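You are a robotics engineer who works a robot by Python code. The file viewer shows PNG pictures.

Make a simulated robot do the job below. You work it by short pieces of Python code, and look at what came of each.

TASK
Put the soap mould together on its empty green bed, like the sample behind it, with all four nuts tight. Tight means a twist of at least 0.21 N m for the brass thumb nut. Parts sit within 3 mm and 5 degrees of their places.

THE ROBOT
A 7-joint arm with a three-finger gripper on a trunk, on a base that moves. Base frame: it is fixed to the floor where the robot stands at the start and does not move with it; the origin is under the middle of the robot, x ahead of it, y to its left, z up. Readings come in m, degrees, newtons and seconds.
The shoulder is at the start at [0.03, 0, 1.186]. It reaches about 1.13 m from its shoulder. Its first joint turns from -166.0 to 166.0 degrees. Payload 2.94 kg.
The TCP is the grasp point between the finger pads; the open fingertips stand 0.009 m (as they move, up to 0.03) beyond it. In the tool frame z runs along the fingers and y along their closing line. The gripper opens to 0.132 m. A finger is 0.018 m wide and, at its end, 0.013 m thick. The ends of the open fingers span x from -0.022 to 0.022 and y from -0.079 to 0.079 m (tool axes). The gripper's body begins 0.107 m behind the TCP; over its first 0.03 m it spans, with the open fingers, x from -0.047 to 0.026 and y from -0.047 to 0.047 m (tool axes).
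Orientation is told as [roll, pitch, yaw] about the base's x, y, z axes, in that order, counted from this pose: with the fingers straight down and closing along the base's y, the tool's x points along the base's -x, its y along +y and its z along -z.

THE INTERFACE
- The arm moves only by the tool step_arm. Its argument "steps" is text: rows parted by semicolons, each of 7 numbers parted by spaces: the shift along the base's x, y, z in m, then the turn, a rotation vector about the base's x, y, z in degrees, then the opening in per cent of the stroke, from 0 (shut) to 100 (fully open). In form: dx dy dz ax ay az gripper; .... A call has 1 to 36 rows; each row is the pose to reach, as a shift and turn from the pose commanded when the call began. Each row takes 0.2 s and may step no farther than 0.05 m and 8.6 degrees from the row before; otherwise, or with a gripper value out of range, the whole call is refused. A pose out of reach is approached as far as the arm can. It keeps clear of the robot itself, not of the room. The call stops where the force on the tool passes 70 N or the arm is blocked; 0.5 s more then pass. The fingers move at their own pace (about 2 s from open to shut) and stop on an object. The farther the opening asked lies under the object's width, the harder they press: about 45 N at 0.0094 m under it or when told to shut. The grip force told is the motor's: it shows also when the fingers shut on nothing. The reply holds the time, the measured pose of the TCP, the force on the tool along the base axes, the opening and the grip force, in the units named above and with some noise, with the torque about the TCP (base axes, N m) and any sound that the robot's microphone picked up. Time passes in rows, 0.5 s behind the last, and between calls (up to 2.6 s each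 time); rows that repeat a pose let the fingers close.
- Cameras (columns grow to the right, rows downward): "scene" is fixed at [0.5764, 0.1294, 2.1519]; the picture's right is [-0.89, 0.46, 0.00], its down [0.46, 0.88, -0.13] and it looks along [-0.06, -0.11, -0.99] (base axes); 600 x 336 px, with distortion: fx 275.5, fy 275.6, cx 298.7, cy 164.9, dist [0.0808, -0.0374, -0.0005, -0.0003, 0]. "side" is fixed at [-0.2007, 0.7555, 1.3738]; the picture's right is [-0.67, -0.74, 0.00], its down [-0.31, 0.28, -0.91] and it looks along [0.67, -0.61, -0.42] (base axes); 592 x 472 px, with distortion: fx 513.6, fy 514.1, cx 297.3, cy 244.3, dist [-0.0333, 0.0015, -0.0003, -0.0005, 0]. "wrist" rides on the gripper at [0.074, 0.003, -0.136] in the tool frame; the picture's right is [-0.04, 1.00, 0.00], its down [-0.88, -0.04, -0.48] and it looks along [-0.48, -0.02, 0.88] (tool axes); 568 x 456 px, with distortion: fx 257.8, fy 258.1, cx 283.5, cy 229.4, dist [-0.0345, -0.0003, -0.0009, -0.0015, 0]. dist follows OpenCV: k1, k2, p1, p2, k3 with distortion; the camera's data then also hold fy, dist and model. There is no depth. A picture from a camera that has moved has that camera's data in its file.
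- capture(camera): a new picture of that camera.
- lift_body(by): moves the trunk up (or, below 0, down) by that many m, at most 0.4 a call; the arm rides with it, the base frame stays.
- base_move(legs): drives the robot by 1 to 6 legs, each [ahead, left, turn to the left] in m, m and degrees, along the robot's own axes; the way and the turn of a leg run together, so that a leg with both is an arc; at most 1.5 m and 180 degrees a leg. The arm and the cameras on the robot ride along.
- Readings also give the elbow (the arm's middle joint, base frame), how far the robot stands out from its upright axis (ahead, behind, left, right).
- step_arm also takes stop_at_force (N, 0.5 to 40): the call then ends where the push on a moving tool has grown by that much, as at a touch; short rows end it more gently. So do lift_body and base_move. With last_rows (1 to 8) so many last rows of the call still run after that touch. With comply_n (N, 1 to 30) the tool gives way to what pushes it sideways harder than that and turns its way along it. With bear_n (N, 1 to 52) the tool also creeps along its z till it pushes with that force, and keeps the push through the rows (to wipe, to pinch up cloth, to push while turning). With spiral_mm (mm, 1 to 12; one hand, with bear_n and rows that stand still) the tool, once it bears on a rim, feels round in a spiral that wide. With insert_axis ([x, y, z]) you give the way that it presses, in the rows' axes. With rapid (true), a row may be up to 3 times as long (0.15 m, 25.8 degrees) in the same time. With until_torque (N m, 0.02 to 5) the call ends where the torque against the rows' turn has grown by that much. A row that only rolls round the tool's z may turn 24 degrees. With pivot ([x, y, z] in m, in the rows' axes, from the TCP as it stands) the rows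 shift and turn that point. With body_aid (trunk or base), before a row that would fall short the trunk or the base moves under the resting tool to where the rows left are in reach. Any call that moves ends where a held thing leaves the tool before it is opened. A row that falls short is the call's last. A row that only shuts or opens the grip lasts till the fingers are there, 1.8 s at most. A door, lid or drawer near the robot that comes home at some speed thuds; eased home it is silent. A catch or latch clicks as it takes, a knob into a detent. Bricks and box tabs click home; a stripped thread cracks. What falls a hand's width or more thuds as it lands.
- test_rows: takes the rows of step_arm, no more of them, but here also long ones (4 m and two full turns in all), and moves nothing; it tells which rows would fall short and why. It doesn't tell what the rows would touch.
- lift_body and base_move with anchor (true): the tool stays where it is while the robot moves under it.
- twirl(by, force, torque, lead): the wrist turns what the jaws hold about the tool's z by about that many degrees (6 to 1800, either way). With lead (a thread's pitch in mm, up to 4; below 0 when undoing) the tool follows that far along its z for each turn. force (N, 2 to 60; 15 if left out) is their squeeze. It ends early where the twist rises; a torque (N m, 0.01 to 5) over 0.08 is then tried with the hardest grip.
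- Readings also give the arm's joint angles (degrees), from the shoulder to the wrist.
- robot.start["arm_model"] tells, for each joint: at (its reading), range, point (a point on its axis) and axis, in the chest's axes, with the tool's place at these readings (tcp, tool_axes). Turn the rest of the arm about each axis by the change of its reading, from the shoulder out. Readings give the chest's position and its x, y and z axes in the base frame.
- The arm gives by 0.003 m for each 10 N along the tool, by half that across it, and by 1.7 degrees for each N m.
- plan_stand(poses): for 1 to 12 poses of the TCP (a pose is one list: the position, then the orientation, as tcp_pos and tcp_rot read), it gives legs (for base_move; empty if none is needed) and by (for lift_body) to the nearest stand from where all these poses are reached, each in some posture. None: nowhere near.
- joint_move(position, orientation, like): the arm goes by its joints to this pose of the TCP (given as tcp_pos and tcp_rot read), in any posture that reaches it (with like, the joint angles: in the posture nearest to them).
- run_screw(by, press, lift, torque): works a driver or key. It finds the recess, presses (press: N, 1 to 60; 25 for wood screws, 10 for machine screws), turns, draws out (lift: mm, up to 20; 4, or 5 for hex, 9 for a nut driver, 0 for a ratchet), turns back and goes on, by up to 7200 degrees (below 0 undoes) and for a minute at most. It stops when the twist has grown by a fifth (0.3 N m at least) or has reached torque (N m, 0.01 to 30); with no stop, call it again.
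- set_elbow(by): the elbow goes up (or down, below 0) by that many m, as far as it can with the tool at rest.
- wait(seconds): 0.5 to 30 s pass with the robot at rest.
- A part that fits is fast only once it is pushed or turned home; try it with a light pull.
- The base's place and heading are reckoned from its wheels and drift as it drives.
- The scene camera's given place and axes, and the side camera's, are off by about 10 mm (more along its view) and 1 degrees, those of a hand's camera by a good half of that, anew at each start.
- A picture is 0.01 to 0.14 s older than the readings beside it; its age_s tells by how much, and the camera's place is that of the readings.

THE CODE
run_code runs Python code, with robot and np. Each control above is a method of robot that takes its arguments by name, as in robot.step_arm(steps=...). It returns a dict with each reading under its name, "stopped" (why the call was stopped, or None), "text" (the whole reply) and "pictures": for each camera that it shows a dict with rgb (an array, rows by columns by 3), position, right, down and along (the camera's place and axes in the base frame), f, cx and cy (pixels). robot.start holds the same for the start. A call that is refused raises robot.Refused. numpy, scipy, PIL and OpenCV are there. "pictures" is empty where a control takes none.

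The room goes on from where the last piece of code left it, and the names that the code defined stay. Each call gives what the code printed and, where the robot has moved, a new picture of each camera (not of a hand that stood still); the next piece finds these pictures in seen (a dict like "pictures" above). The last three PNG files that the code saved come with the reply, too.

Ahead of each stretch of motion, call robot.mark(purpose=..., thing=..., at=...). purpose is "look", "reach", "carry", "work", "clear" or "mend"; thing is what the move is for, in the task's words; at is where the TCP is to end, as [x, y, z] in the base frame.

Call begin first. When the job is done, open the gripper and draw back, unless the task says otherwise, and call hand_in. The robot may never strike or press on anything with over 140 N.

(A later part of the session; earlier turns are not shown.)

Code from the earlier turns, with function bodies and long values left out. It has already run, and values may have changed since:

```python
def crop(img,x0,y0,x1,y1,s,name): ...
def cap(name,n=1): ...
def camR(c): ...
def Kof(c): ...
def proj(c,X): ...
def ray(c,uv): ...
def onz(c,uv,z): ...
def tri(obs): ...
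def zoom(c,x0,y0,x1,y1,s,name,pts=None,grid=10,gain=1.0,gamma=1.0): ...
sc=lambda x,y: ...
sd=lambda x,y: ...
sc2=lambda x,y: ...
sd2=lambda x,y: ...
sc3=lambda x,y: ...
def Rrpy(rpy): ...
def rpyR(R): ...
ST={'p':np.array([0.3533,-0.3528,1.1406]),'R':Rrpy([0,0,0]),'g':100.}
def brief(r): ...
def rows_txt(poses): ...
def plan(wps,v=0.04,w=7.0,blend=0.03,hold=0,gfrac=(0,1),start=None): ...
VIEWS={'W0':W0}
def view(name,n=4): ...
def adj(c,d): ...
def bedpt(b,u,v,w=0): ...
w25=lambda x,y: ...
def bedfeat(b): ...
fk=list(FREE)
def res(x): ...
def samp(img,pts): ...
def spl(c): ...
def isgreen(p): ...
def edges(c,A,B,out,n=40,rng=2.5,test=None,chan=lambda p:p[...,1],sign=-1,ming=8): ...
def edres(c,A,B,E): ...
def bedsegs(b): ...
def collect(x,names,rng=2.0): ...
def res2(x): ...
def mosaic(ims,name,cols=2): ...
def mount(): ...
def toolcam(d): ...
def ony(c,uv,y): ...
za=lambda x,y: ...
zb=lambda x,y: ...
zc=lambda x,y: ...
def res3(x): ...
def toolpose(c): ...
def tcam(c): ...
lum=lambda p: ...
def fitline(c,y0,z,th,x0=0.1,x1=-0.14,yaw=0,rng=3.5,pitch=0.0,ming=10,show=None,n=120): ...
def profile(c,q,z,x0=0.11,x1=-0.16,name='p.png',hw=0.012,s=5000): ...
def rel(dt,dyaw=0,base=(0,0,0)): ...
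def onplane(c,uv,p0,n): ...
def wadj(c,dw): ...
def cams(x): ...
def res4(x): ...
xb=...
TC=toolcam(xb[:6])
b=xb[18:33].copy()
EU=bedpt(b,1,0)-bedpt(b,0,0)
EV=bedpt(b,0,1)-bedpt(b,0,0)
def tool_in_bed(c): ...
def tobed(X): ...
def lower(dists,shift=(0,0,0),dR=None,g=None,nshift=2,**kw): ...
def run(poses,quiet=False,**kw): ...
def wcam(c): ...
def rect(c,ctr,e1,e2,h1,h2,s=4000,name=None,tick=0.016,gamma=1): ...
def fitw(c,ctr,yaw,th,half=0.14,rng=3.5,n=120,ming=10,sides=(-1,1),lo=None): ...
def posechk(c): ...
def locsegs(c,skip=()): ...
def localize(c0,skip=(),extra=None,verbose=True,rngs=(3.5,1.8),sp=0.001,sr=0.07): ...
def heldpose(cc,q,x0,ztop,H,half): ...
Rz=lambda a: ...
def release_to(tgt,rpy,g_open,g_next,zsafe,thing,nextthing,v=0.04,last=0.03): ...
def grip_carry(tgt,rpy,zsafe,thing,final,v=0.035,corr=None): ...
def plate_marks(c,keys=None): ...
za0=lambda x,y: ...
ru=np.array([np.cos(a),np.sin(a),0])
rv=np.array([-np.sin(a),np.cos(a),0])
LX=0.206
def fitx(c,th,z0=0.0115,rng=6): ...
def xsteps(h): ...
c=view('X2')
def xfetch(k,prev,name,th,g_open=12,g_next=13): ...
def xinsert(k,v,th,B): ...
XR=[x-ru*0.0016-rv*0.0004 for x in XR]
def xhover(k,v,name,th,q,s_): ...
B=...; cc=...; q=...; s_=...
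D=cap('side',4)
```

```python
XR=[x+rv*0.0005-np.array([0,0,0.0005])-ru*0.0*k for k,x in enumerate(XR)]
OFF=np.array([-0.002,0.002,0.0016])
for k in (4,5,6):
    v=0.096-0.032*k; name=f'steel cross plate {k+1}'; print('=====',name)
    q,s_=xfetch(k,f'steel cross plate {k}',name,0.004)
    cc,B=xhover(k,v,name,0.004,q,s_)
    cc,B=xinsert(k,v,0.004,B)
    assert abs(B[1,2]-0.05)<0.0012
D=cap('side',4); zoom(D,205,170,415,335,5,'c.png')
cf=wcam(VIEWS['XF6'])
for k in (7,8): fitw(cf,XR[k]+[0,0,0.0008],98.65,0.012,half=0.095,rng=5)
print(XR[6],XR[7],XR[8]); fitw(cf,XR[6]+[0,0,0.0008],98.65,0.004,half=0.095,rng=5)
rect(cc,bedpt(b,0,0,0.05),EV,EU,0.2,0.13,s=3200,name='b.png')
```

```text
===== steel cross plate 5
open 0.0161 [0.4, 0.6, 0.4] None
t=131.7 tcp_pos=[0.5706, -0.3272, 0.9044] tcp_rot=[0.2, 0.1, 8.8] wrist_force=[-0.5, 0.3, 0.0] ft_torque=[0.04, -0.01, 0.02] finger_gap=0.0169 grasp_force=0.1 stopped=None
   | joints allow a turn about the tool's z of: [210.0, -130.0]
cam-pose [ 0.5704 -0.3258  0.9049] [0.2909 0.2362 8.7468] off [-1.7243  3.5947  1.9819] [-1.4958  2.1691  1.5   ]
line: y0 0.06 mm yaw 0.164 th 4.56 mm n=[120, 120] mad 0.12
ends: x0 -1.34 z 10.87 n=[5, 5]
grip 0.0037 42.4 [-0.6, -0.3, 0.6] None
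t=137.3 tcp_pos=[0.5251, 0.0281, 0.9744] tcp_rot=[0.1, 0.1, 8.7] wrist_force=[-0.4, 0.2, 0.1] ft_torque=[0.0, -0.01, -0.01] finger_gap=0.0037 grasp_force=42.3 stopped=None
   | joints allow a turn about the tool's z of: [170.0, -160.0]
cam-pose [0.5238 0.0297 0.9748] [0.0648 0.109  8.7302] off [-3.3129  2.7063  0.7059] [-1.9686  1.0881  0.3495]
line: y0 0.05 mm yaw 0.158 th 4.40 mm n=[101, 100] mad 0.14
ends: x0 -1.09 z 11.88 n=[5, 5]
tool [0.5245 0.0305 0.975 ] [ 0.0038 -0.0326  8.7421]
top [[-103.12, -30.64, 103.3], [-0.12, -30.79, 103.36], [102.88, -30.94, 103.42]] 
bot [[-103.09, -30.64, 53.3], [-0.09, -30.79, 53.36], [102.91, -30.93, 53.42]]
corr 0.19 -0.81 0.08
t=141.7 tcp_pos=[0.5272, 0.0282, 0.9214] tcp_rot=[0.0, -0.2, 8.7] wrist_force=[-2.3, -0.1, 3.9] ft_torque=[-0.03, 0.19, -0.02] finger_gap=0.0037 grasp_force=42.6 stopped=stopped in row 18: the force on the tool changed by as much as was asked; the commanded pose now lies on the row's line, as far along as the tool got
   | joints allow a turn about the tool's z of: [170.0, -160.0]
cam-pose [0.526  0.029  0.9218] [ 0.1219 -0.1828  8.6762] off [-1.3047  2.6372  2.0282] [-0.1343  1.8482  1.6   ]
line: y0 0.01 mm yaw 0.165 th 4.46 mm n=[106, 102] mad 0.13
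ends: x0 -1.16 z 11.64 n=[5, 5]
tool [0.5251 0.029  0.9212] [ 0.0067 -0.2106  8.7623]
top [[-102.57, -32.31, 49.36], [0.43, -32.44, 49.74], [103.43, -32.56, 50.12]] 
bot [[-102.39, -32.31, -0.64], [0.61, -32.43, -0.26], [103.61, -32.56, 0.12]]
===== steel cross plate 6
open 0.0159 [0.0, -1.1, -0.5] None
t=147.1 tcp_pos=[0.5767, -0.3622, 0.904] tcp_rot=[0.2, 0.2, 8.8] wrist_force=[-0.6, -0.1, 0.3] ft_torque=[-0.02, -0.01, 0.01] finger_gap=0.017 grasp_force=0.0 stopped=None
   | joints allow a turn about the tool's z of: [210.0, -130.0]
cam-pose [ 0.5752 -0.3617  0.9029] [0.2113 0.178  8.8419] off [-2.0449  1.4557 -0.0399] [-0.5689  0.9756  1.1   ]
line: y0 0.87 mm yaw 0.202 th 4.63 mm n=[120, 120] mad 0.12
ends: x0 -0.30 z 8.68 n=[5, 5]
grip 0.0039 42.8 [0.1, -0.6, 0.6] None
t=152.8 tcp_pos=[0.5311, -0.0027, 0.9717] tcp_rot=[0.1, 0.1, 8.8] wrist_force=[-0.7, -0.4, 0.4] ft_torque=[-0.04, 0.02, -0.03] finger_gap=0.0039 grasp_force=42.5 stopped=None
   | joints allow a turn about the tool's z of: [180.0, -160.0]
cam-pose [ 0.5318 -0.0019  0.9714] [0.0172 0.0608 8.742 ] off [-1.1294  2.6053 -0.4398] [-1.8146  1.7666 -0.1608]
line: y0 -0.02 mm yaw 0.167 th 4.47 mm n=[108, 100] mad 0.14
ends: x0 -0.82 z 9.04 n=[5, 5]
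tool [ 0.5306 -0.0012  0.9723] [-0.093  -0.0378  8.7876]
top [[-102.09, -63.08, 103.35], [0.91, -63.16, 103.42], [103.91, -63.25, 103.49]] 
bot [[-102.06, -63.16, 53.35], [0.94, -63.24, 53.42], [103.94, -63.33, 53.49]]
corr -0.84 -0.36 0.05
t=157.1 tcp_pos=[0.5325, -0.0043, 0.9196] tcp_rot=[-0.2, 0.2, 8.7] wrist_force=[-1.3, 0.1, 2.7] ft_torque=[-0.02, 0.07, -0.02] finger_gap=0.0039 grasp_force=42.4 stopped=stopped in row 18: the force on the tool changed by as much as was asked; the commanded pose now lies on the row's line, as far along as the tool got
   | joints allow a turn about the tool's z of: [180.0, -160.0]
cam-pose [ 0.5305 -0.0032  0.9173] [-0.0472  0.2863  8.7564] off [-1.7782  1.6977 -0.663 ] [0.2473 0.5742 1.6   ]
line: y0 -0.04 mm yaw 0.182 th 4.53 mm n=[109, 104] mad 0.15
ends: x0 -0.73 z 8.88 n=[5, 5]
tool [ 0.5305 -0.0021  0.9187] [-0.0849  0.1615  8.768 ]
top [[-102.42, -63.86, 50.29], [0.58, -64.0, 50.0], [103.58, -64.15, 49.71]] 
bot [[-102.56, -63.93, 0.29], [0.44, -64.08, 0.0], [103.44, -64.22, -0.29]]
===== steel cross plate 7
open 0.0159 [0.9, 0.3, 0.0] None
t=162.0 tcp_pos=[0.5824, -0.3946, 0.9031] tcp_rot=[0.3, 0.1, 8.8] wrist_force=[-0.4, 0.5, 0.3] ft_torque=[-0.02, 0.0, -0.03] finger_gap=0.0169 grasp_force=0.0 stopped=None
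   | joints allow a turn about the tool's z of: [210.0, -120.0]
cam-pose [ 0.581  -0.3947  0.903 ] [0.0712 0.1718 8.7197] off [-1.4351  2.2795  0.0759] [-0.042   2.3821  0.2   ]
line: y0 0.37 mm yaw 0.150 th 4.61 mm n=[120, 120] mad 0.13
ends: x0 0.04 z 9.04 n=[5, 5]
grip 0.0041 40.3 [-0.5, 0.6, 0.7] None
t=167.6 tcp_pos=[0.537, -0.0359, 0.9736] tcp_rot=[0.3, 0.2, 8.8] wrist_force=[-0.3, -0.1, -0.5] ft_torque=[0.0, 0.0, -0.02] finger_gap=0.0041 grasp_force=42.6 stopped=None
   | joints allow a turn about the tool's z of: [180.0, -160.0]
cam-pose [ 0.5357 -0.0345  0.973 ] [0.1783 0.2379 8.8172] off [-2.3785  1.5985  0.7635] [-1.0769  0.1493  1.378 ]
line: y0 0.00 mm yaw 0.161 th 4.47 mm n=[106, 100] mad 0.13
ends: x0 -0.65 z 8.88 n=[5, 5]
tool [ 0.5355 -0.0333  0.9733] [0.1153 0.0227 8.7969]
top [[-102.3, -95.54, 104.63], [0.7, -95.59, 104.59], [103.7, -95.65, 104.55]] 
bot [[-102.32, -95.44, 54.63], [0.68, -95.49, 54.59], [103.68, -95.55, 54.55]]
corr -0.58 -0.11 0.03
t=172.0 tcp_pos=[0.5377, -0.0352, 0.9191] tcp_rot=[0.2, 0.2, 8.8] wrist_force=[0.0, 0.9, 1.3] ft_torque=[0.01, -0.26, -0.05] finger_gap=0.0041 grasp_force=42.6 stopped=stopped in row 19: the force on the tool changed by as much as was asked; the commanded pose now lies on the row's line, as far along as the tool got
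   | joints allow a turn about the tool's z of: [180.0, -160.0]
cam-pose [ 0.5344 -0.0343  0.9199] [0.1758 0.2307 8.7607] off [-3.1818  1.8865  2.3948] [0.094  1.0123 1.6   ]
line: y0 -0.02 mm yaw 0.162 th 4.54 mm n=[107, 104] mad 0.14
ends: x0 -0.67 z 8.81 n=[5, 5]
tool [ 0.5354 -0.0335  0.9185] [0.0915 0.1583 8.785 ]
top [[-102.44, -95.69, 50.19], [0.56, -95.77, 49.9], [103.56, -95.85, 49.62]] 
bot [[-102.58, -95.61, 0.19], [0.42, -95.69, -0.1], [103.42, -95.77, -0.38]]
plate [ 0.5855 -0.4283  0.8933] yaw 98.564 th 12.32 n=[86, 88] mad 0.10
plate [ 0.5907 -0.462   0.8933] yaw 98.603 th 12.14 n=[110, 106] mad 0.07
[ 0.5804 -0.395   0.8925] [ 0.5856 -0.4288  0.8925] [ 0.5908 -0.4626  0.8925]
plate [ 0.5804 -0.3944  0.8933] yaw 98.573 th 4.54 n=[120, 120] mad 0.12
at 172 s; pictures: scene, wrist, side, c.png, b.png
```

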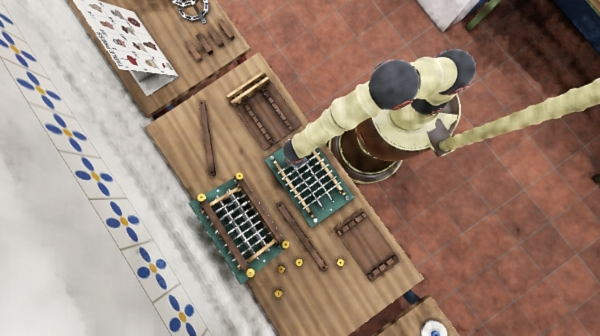

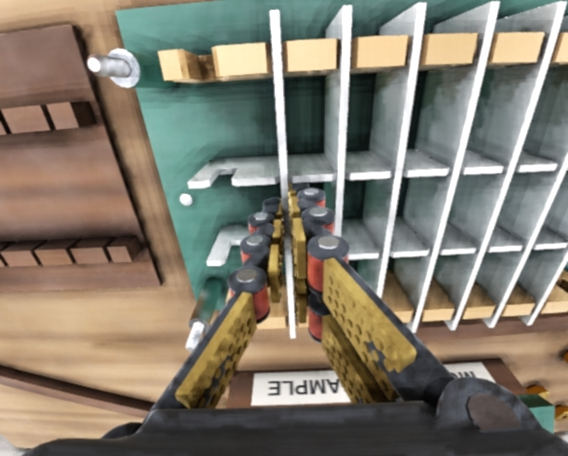

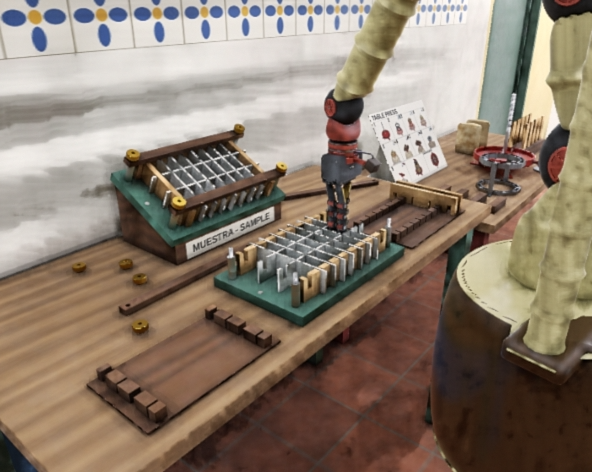

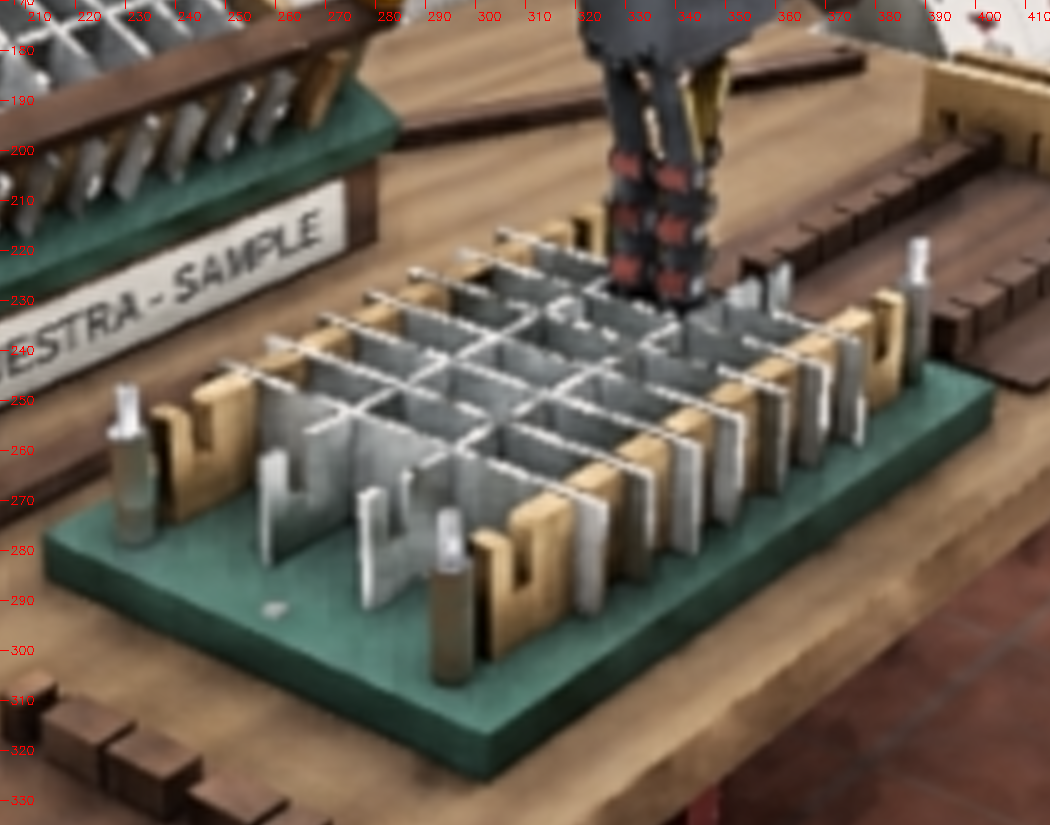

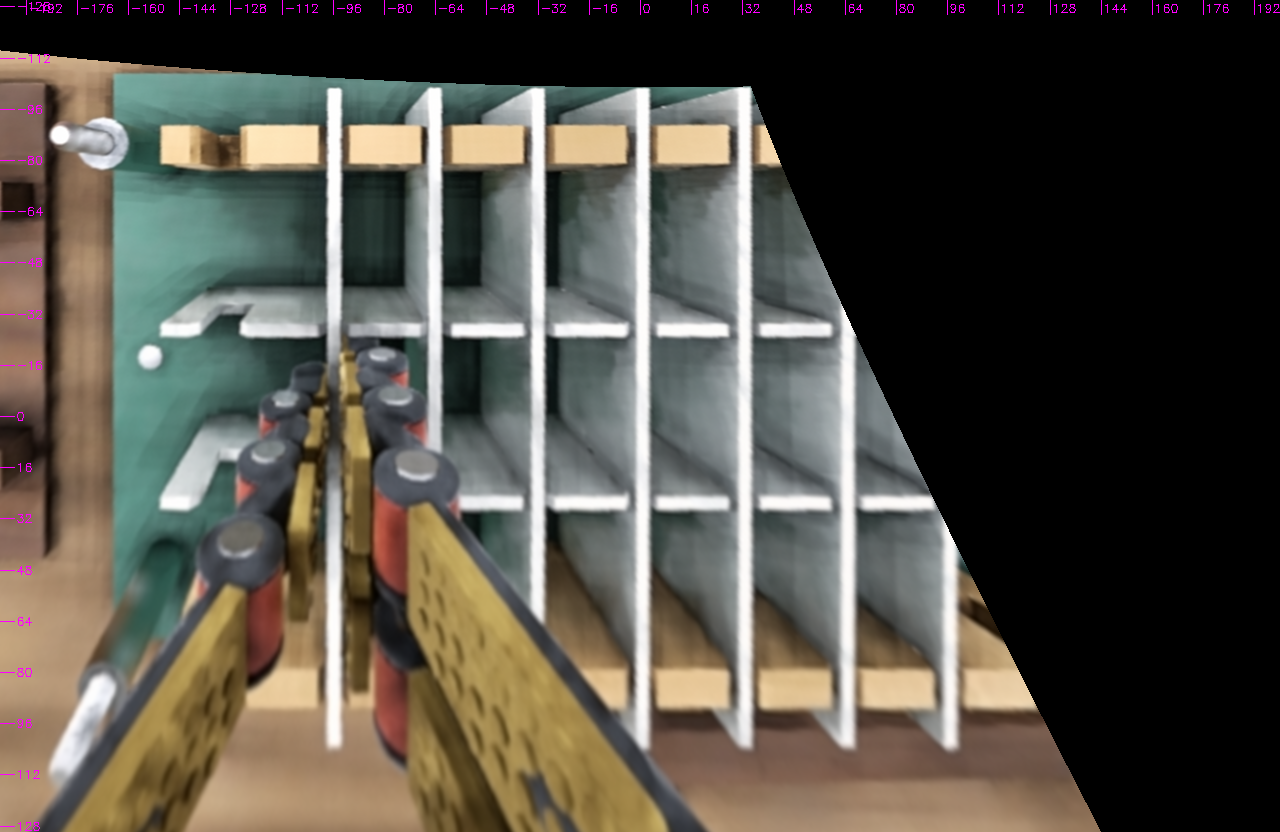

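```python
def onx(c,uv,x):
    d=ray(c,uv); t=(x-c['position'][0])/d[:,0]; return c['position']+d*t[:,None]
z3=lambda x,y:np.array([195+x/7,165+y/7])
print(onx(TC,[z3(783,75),z3(850,62),z3(935,110),z3(885,185),z3(1075,185),z3(980,140),z3(982,172)],0.022))
print(onx(TC,[z3(480,225),z3(335,270),z3(213,375),z3(392,360),z3(300,322),z3(298,355)],0.009))
```

```text
[[ 0.022   0.0146  0.0297]
 [ 0.022   0.021   0.0326]
 [ 0.022   0.0265  0.0174]
 [ 0.022   0.02   -0.    ]
 [ 0.022   0.0341 -0.0021]
 [ 0.022   0.0289  0.0091]
 [ 0.022   0.0277  0.0017]]
[[ 0.009  -0.0143  0.0299]
 [ 0.009  -0.0268  0.0207]
 [ 0.009  -0.0338 -0.0001]
 [ 0.009  -0.0194  0.0009]
 [ 0.009  -0.0283  0.0095]
 [ 0.009  -0.0274  0.0028]]
at 172 s; pictures: none, as the robot has not moved
```

```python
XR[7]=XR[7]+rv*0.0002+[0,0,0.0015]; XR[8]=XR[8]+rv*0.0003+[0,0,0.0015]
q,s_=xfetch(7,'steel cross plate 7','wooden end 1',0.012,g_open=12,g_next=16.5)
cc,B=xhover(7,0.1317,'wooden end 1',0.012,q,s_)
rect(cc,bedpt(b,0,0,0.05),EV,EU,0.2,0.13,s=3200,name='b.png')
D=cap('side',4); zoom(D,205,170,415,335,5,'c.png')
```

```text
open 0.0161 [0.0, 0.3, 0.2] None
t=176.9 tcp_pos=[0.5878, -0.4279, 0.9036] tcp_rot=[0.0, 0.2, 8.8] wrist_force=[0.5, 0.2, 0.3] ft_torque=[0.03, 0.05, 0.05] finger_gap=0.0209 grasp_force=0.1 stopped=None
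   | joints allow a turn about the tool's z of: [210.0, -120.0]
cam-pose [ 0.5876 -0.4275  0.904 ] [-0.0954  0.1441  8.7463] off [ 0.0439  3.1397 -0.3786] [ 0.2151  2.6909 -0.8   ]
line: y0 0.24 mm yaw 0.153 th 12.52 mm n=[120, 120] mad 0.12
ends: x0 0.18 z 10.31 n=[5, 5]
grip 0.0122 44.9 [-0.7, -0.2, 1.1] None
t=184.4 tcp_pos=[0.5024, 0.1904, 0.9742] tcp_rot=[0.0, 0.2, 8.7] wrist_force=[-0.7, -1.2, -1.0] ft_torque=[0.01, 0.01, 0.01] finger_gap=0.0122 grasp_force=44.7 stopped=None
   | joints allow a turn about the tool's z of: [150.0, -180.0]
cam-pose [0.5015 0.192  0.9747] [0.0265 0.2854 8.8275] off [-2.3651  2.9153  1.2417] [-1.5055  1.328   0.7081]
line: y0 -0.24 mm yaw 0.163 th 12.29 mm n=[106, 101] mad 0.15
ends: x0 0.22 z 11.43 n=[5, 5]
tool [0.502  0.1919 0.9748] [-0.0156  0.0765  8.7737]
top [[-102.37, 131.92, 103.75], [0.63, 131.82, 103.62], [103.63, 131.72, 103.48]] 
bot [[-102.44, 131.91, 53.75], [0.56, 131.8, 53.62], [103.56, 131.7, 53.48]]
at 184 s; pictures: scene, wrist, side, b.png, c.png
```

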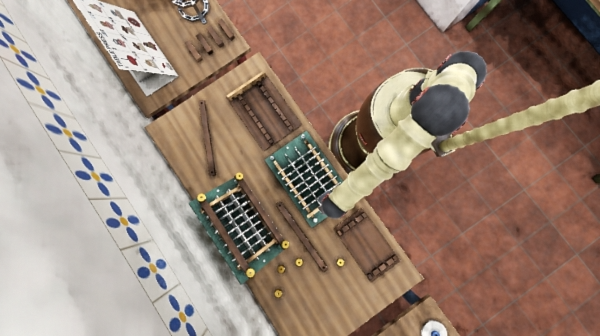

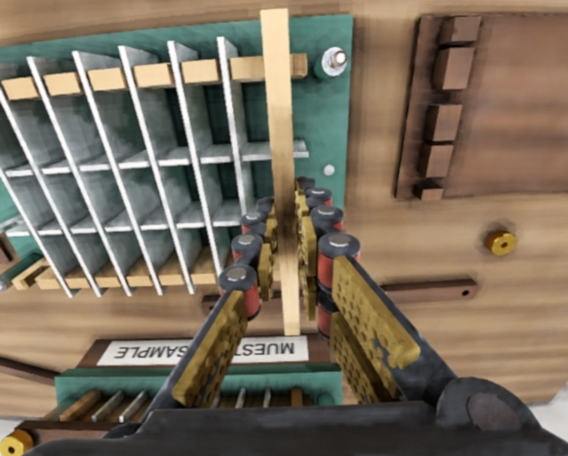

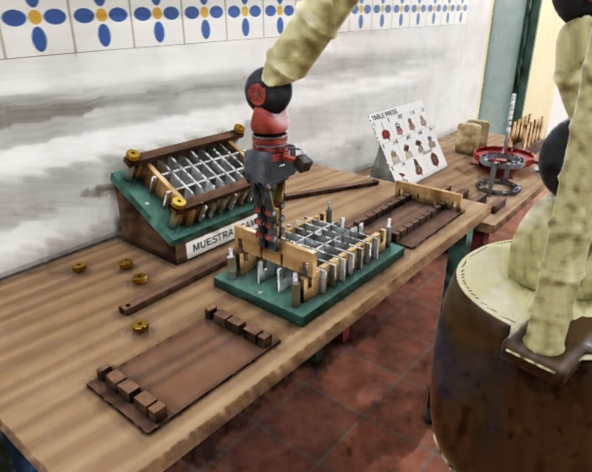

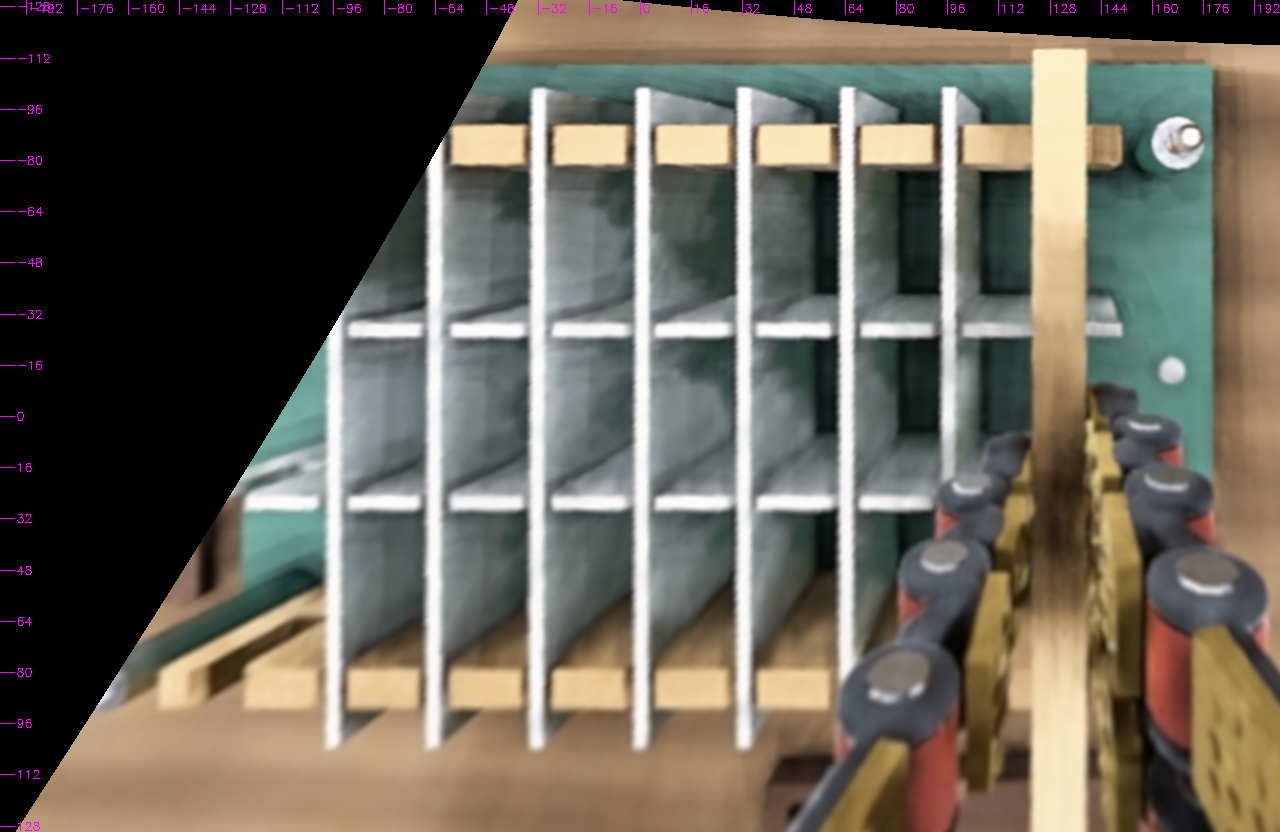

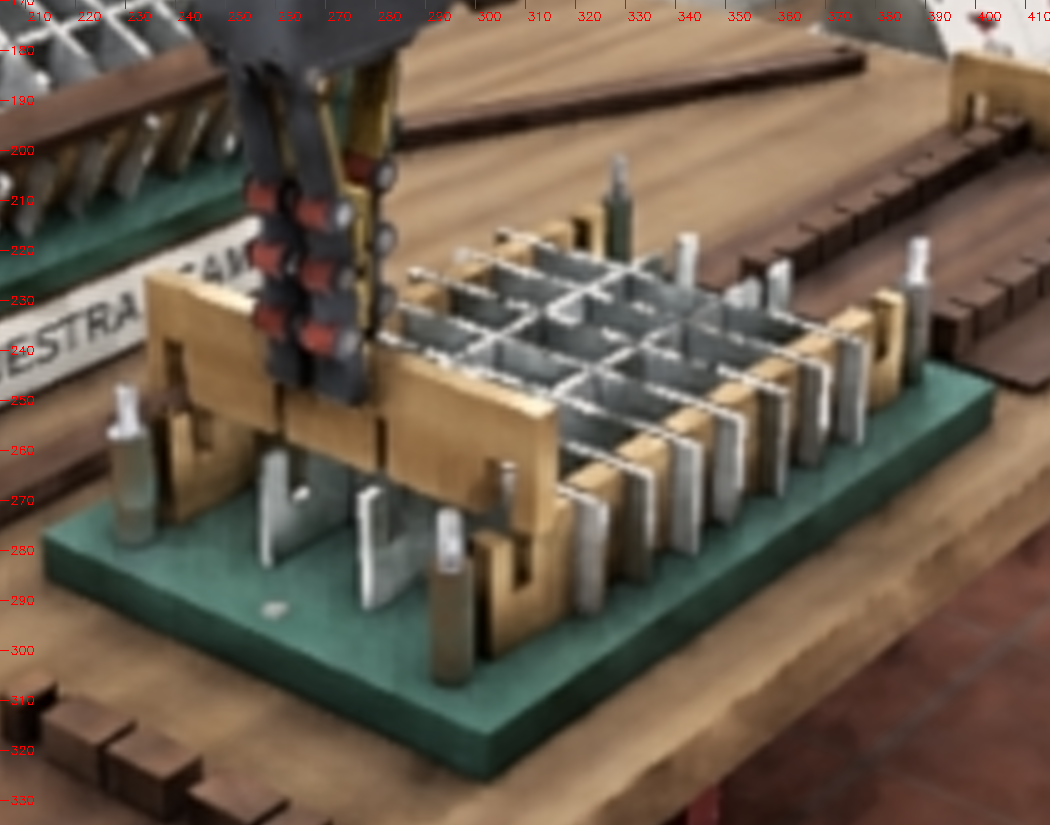

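```python
B[4,0]-=0.0002
cc,B=xinsert(7,0.1317,0.012,B)
assert abs(B[1,2]-0.05)<0.0012
q,s_=xfetch(8,'wooden end 1','wooden end 2',0.012,g_open=17,g_next=17)
cc,B=xhover(8,-0.1317,'wooden end 2',0.012,q,s_)
B[4,0]-=0.0002
cc,B=xinsert(8,-0.1317,0.012,B)
rect(cc,bedpt(b,0,0,0.05),EV,EU,0.2,0.13,s=3200,name='b.png')
D=cap('side',4); zoom(D,205,170,415,335,5,'c.png')
```

```text
corr -0.26 0.30 0.06
t=188.6 tcp_pos=[0.5022, 0.1911, 0.9211] tcp_rot=[-0.1, 0.4, 8.8] wrist_force=[-1.8, -0.8, 0.9] ft_torque=[-0.01, 0.03, 0.02] finger_gap=0.0122 grasp_force=45.2 stopped=stopped in row 18: the force on the tool changed by as much as was asked; the commanded pose now lies on the row's line, as far along as the tool got
   | joints allow a turn about the tool's z of: [150.0, -180.0]
cam-pose [0.5023 0.1922 0.9215] [-0.07    0.2886  8.7477] off [-1.368   2.8708  2.0356] [-1.4467  1.8126  1.6   ]
line: y0 -0.15 mm yaw 0.187 th 12.43 mm n=[109, 97] mad 0.13
ends: x0 0.11 z 10.97 n=[5, 5]
tool [0.5017 0.1928 0.9211] [-0.1198  0.1967  8.8462]
top [[-102.37, 132.84, 50.75], [0.63, 132.83, 50.39], [103.63, 132.82, 50.04]] 
bot [[-102.54, 132.74, 0.75], [0.46, 132.73, 0.39], [103.46, 132.71, 0.04]]
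open 0.0219 [0.4, -0.1, -0.6] None
t=195.2 tcp_pos=[0.5923, -0.4635, 0.9044] tcp_rot=[0.1, -0.1, 8.8] wrist_force=[-0.4, 0.6, 0.5] ft_torque=[0.03, 0.0, 0.04] finger_gap=0.0219 grasp_force=0.1 stopped=None
   | joints allow a turn about the tool's z of: [220.0, -120.0]
cam-pose [ 0.5906 -0.463   0.9064] [ 0.1356 -0.0938  8.6425] off [-2.1228  1.3446  2.0127] [-0.4429  0.7985  0.    ]
line: y0 2.14 mm yaw 0.156 th 12.32 mm n=[120, 120] mad 0.09
ends: x0 -0.81 z 12.17 n=[5, 5]
grip 0.012 41.7 [0.7, 0.3, -0.1] None
t=201.0 tcp_pos=[0.5419, -0.0704, 0.9782] tcp_rot=[0.1, 0.0, 8.8] wrist_force=[-1.0, 0.2, -0.5] ft_torque=[0.01, -0.02, -0.03] finger_gap=0.012 grasp_force=44.7 stopped=None
   | joints allow a turn about the tool's z of: [180.0, -150.0]
cam-pose [ 0.5414 -0.0685  0.978 ] [0.0973 0.0526 8.7897] off [-2.0482  2.8388  2.673 ] [-1.5168  0.9477  2.8463]
line: y0 -0.01 mm yaw 0.133 th 12.20 mm n=[90, 96] mad 0.10
ends: x0 -1.32 z 7.68 n=[5, 3]
tool [ 0.5408 -0.0678  0.9778] [ 0.0586 -0.1589  8.8147]
top [[-101.57, -130.55, 110.07], [1.43, -130.52, 110.36], [104.43, -130.49, 110.64]] 
bot [[-101.43, -130.5, 60.07], [1.57, -130.47, 60.36], [104.57, -130.44, 60.64]]
corr -1.27 -0.83 -0.01
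t=205.3 tcp_pos=[0.5422, -0.0712, 0.9216] tcp_rot=[0.0, 0.0, 8.7] wrist_force=[-0.9, -0.1, 1.7] ft_torque=[0.02, -0.44, 0.01] finger_gap=0.012 grasp_force=44.8 stopped=stopped in row 19: the force on the tool changed by as much as was asked; the commanded pose now lies on the row's line, as far along as the tool got
   | joints allow a turn about the tool's z of: [180.0, -150.0]
cam-pose [ 0.5398 -0.0713  0.922 ] [ 0.0649 -0.0201  8.7445] off [-2.6974  0.892   2.0219] [-0.2552  1.0084  1.6   ]
line: y0 0.02 mm yaw 0.141 th 12.33 mm n=[109, 98] mad 0.11
ends: x0 -0.27 z 11.78 n=[5, 5]
tool [ 0.5405 -0.0694  0.9216] [-0.0132 -0.0071  8.8546]
top [[-103.15, -132.12, 49.99], [-0.15, -132.03, 50.01], [102.85, -131.95, 50.02]] 
bot [[-103.14, -132.13, -0.01], [-0.14, -132.05, 0.01], [102.86, -131.96, 0.02]]
at 205 s; pictures: scene, wrist, side, b.png, c.png
```

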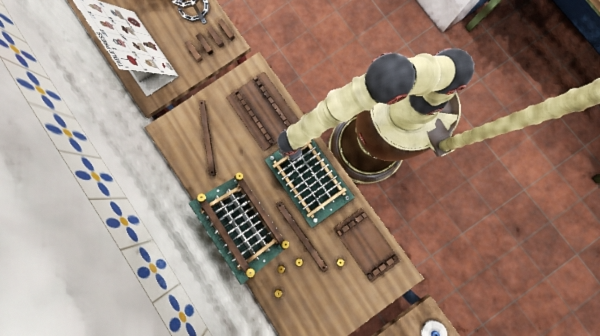

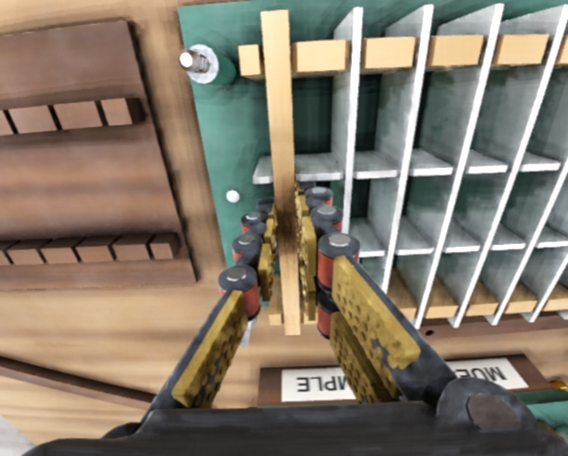

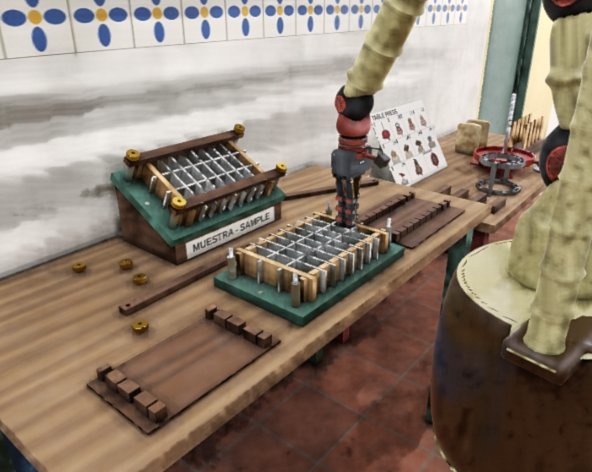

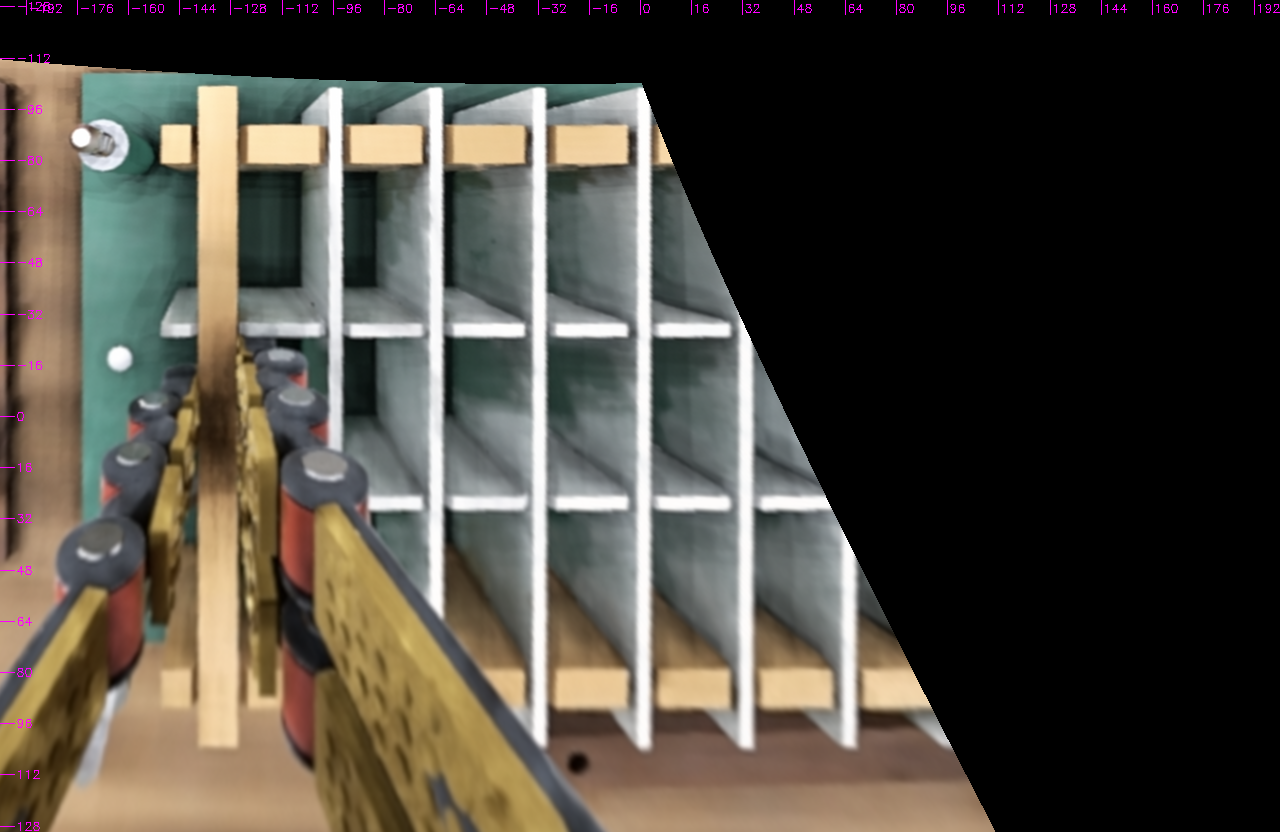

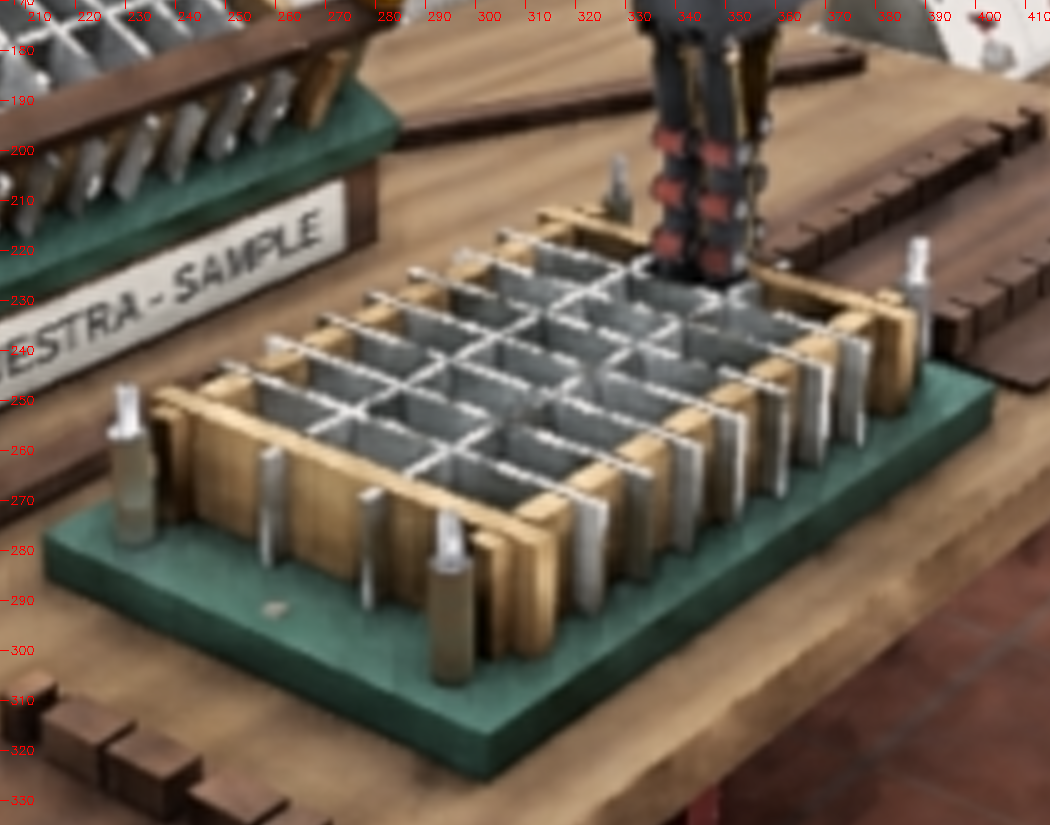

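```python
for i,k in enumerate(fk): print(k,xb[33+3*i:36+3*i])
C=cams(xb); bz=lambda x,y:np.array([90+x/6-0.42,100+y/6-0.42])
SM={'nutNL':(sc3(845,752),bz(535,606)),'nutFL':(sc3(560,980),bz(260,317)),'nutNR':(sc3(472,204),bz(1155,396)),'nutFR':(sc3(168,375),bz(902,161)),'bedFL':(sc3(487,1070),bz(128,440)),'screwL':(sc3(670,884),bz(342,621))}
SP={}
for k,(a_,b_) in SM.items(): SP[k],e=tri([(C['S0'],a_),(C['D0'],b_)]); print(k,SP[k],e)
print('nutNL',tri([(C['S0'],SM['nutNL'][0]),(C['W2'],w25(104,912)),(C['D0'],SM['nutNL'][1])]))
print('bedNL',tri([(C['W2'],w25(243,795)),(C['D0'],bz(495,838)),(C['W1'],w25(921,947))]))
print('stand NL',onz(C['D0'],[bz(522,988),bz(203,835),bz(1145,712)],0.838),onz(C['W3'],w25(76,234),0.838))
Z=np.array([0,0,1.])
cX=wcam(VIEWS['XH7']); cY=wcam(VIEWS['W6'])
A_R=xb[33:36]; A_L=xb[36:39]; da=(A_L-A_R); da[2]=0; da/=np.linalg.norm(da); na=np.array([da[1],-da[0],0])
mosaic([rect(cY,A_R*[1,1,0]+[0,0,0.851],da,na,0.04,0.03,s=8000,tick=0.01),rect(C['W3'],A_L*[1,1,0]+[0,0,0.851],da,na,0.04,0.03,s=8000,tick=0.01),
        rect(wcam(VIEWS['W5']),A_L*[1,1,0]+[0,0,0.851],da,na,0.04,0.03,s=8000,tick=0.01),rect(wcam(VIEWS['W14']),xb[39:42]*[1,1,0]+[0,0,0.852],da,na,0.04,0.03,s=8000,tick=0.01)],'a.png')
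mosaic([zoom(VIEWS['X2'],405,15,485,85,8,None),zoom(VIEWS['XD1'],470,5,550,75,8,None),zoom(VIEWS['XD8'],165,30,245,100,8,None),zoom(VIEWS['W14'],60,160,140,230,8,None)],'b.png')
```

```text
barAR [0.6965 0.1127 0.8521]
barAL [0.6401 0.4438 0.8511]
nutA [0.5633 0.457  0.8532]
nutB [0.729  0.3761 0.853 ]
nutC [0.8123 0.3667 0.8532]
nutD [0.8695 0.4517 0.8517]
barBR [ 0.82   -0.4898  0.852 ]
barBL [ 0.9123 -0.1671  0.8531]
tabFR [ 1.1124 -0.5058  0.8354]
nutNL [0.7283 0.2642 0.9947] [array([ 0. , -0.1]), array([-0.1, -0. ])]
nutFL [0.8788 0.2861 1.0738] [array([ 0. , -0.4]), array([-0.6, -0.1])]
nutNR [ 0.7811 -0.07    0.9928] [array([ 0. , -0.1]), array([-0.1,  0. ])]
nutFR [ 0.9295 -0.0471  1.0737] [array([ 0.1, -0.3]), array([-0.5, -0. ])]
bedFL [0.9439 0.3169 1.0173] [array([ 0. , -0.1]), array([-0.1, -0. ])]
screwL [0.8409 0.2861 0.9632] [array([ 0. , -0.2]), array([-0.3, -0. ])]
nutNL (array([0.7294, 0.2634, 0.9942]), [array([-0.3, -0.1]), array([1.4, 0.6]), array([-0., -0.])])
bedNL (array([0.7346, 0.2861, 0.9078]), [array([-0.8, -0.2]), array([0.2, 0.3]), array([0.5, 0.3])])
stand NL [[ 0.7485  0.2754  0.838 ]
 [ 0.9619  0.3047  0.838 ]
 [ 0.799  -0.0768  0.838 ]] [[0.7465 0.2781 0.838 ]]
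at 205 s; pictures: a.png, b.png
```

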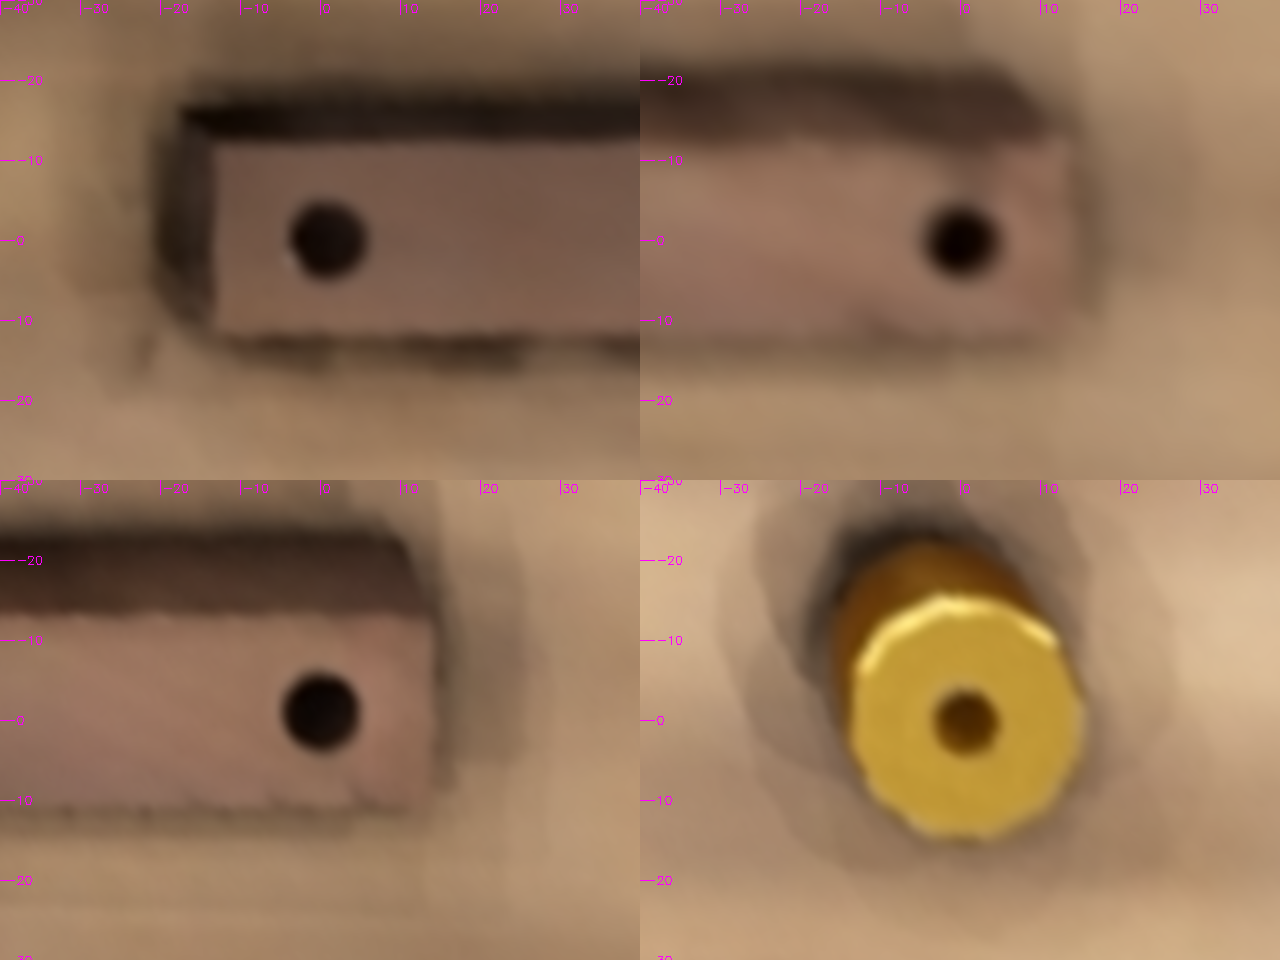

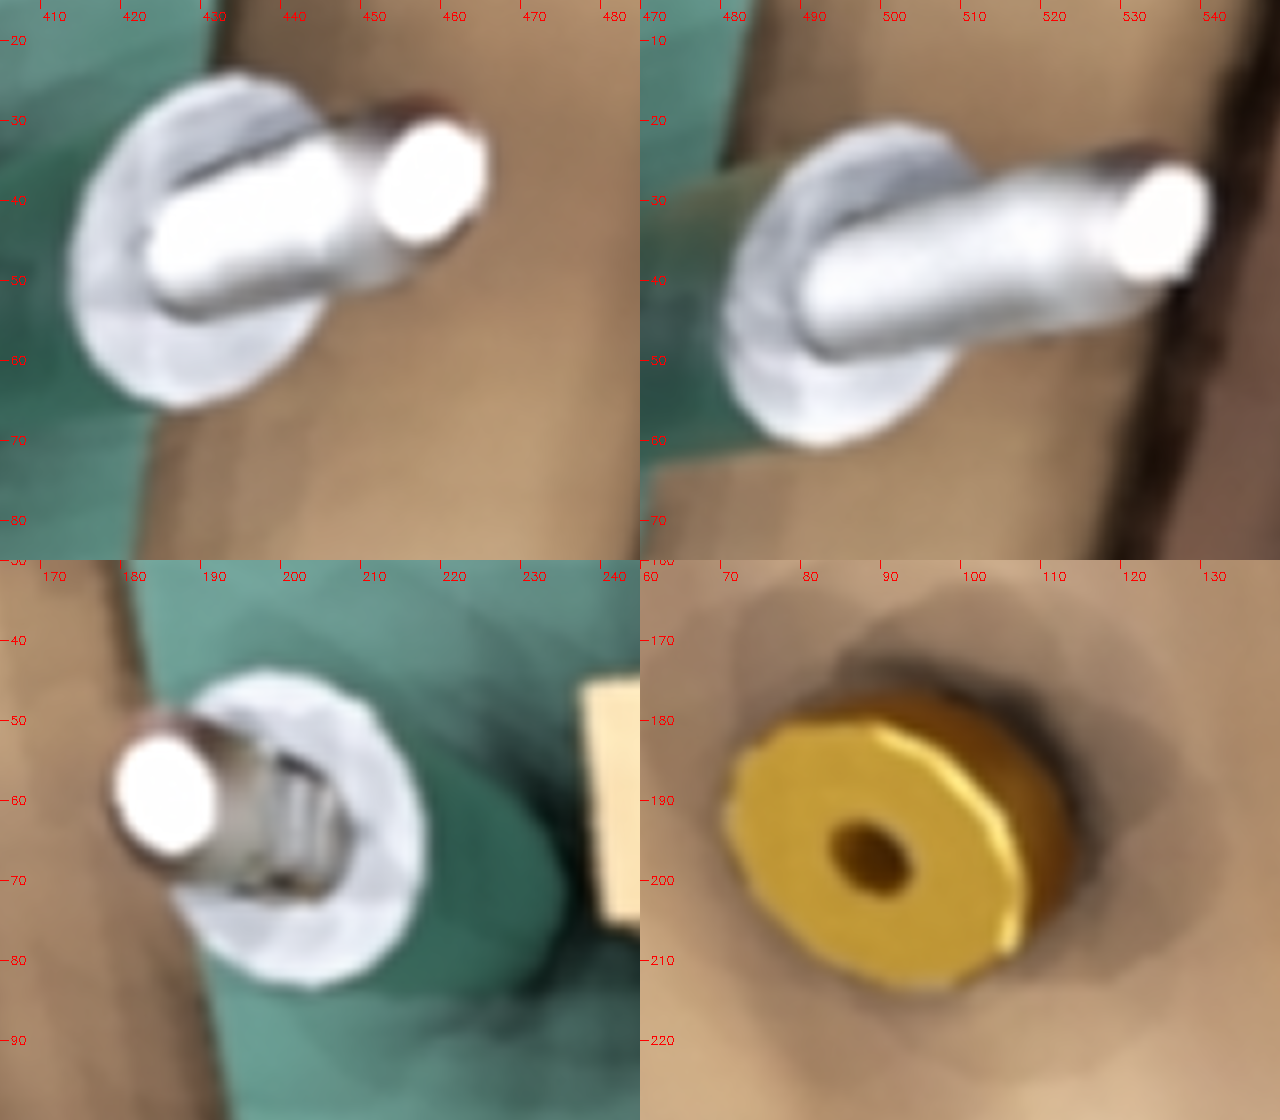

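```python
PB=(xb[51:54]+xb[54:57])/2; print(fk,PB)
poses=[[0.866,-0.328,0.872,0,0,74],[0.8695,0.4517,0.872,0,0,98],[0.8123,0.3667,0.872,0,0,98],[0.8695,0.4517,0.99,0,0,98],[0.866,-0.328,0.99,0,0,74]]
for u in (-0.085,0.085):
    for v in (-0.168,0.168): poses.append(list(map(float,bedpt(b,u,v,0.095)))+[0,0,60])
r=robot.plan_stand(poses=poses); print(r['text'])
r=robot.plan_stand(poses=poses[:1]); print(r['text'])
r=robot.plan_stand(poses=poses[2:3]); print(r['text'])
print(ST['r']['text'])
# table edge and trunk size
print(tobed(onz(C['W3'],[w25(1058,5),w25(1022,290),w25(975,640)],0.838)))
zoom(C['S0'],310,50,480,200,7,'a.png',pts=proj(C['S0'],[[r_*np.cos(t),r_*np.sin(t),z] for r_,z in ((0.2,0.9),(0.27,0.05)) for t in np.linspace(0,6.28,24)]))
```

```text
['barAR', 'barAL', 'nutA', 'nutB', 'nutC', 'nutD', 'barBR', 'barBL', 'tabFR'] [ 0.8662 -0.3285  0.8525]
legs: [[0.225, 0.0, 0.0]]
by: 0.2
legs: [[0.15, -0.225, 0.0]]
by: 0.0
legs: [[0.15, 0.075, 0.0]]
by: 0.0
t: 205.3
tcp_pos: [0.5422, -0.0712, 0.9216]
tcp_rot: [0.0, 0.0, 8.7]
wrist_force: [-0.9, -0.1, 1.7]
ft_torque: [0.02, -0.44, 0.01]
finger_gap: 0.012
grasp_force: 44.8
joint angles: [8.1, 12.4, 38.5, 95.5, 0.3, 33.3, -17.0]
elbow: [0.2755, -0.0356, 1.5126]
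joints allow a turn about the tool's z of: [180.0, -150.0]
trunk travel left (down, up): [-0.25, 0.29]
robot x, y, heading: [-0.0004, 0.0, 0.3]
stands out: [0.599, 0.27, 0.272, 0.27]
chest position: [0.0055, -0.0003, 1.1847]
chest axes: [[1.0, 0.0, -0.0043], [0.0, 1.0, -0.0005], [0.0043, 0.0005, 1.0]]
stopped in row 19: the force on the tool changed by as much as was asked; the commanded pose now lies on the row's line, as far along as the tool got
[[-0.1589  0.1326 -0.0218]
 [-0.1588  0.2344 -0.0218]
 [-0.1607  0.4224 -0.0218]]
at 205 s; pictures: scene, wrist, side, a.png
```

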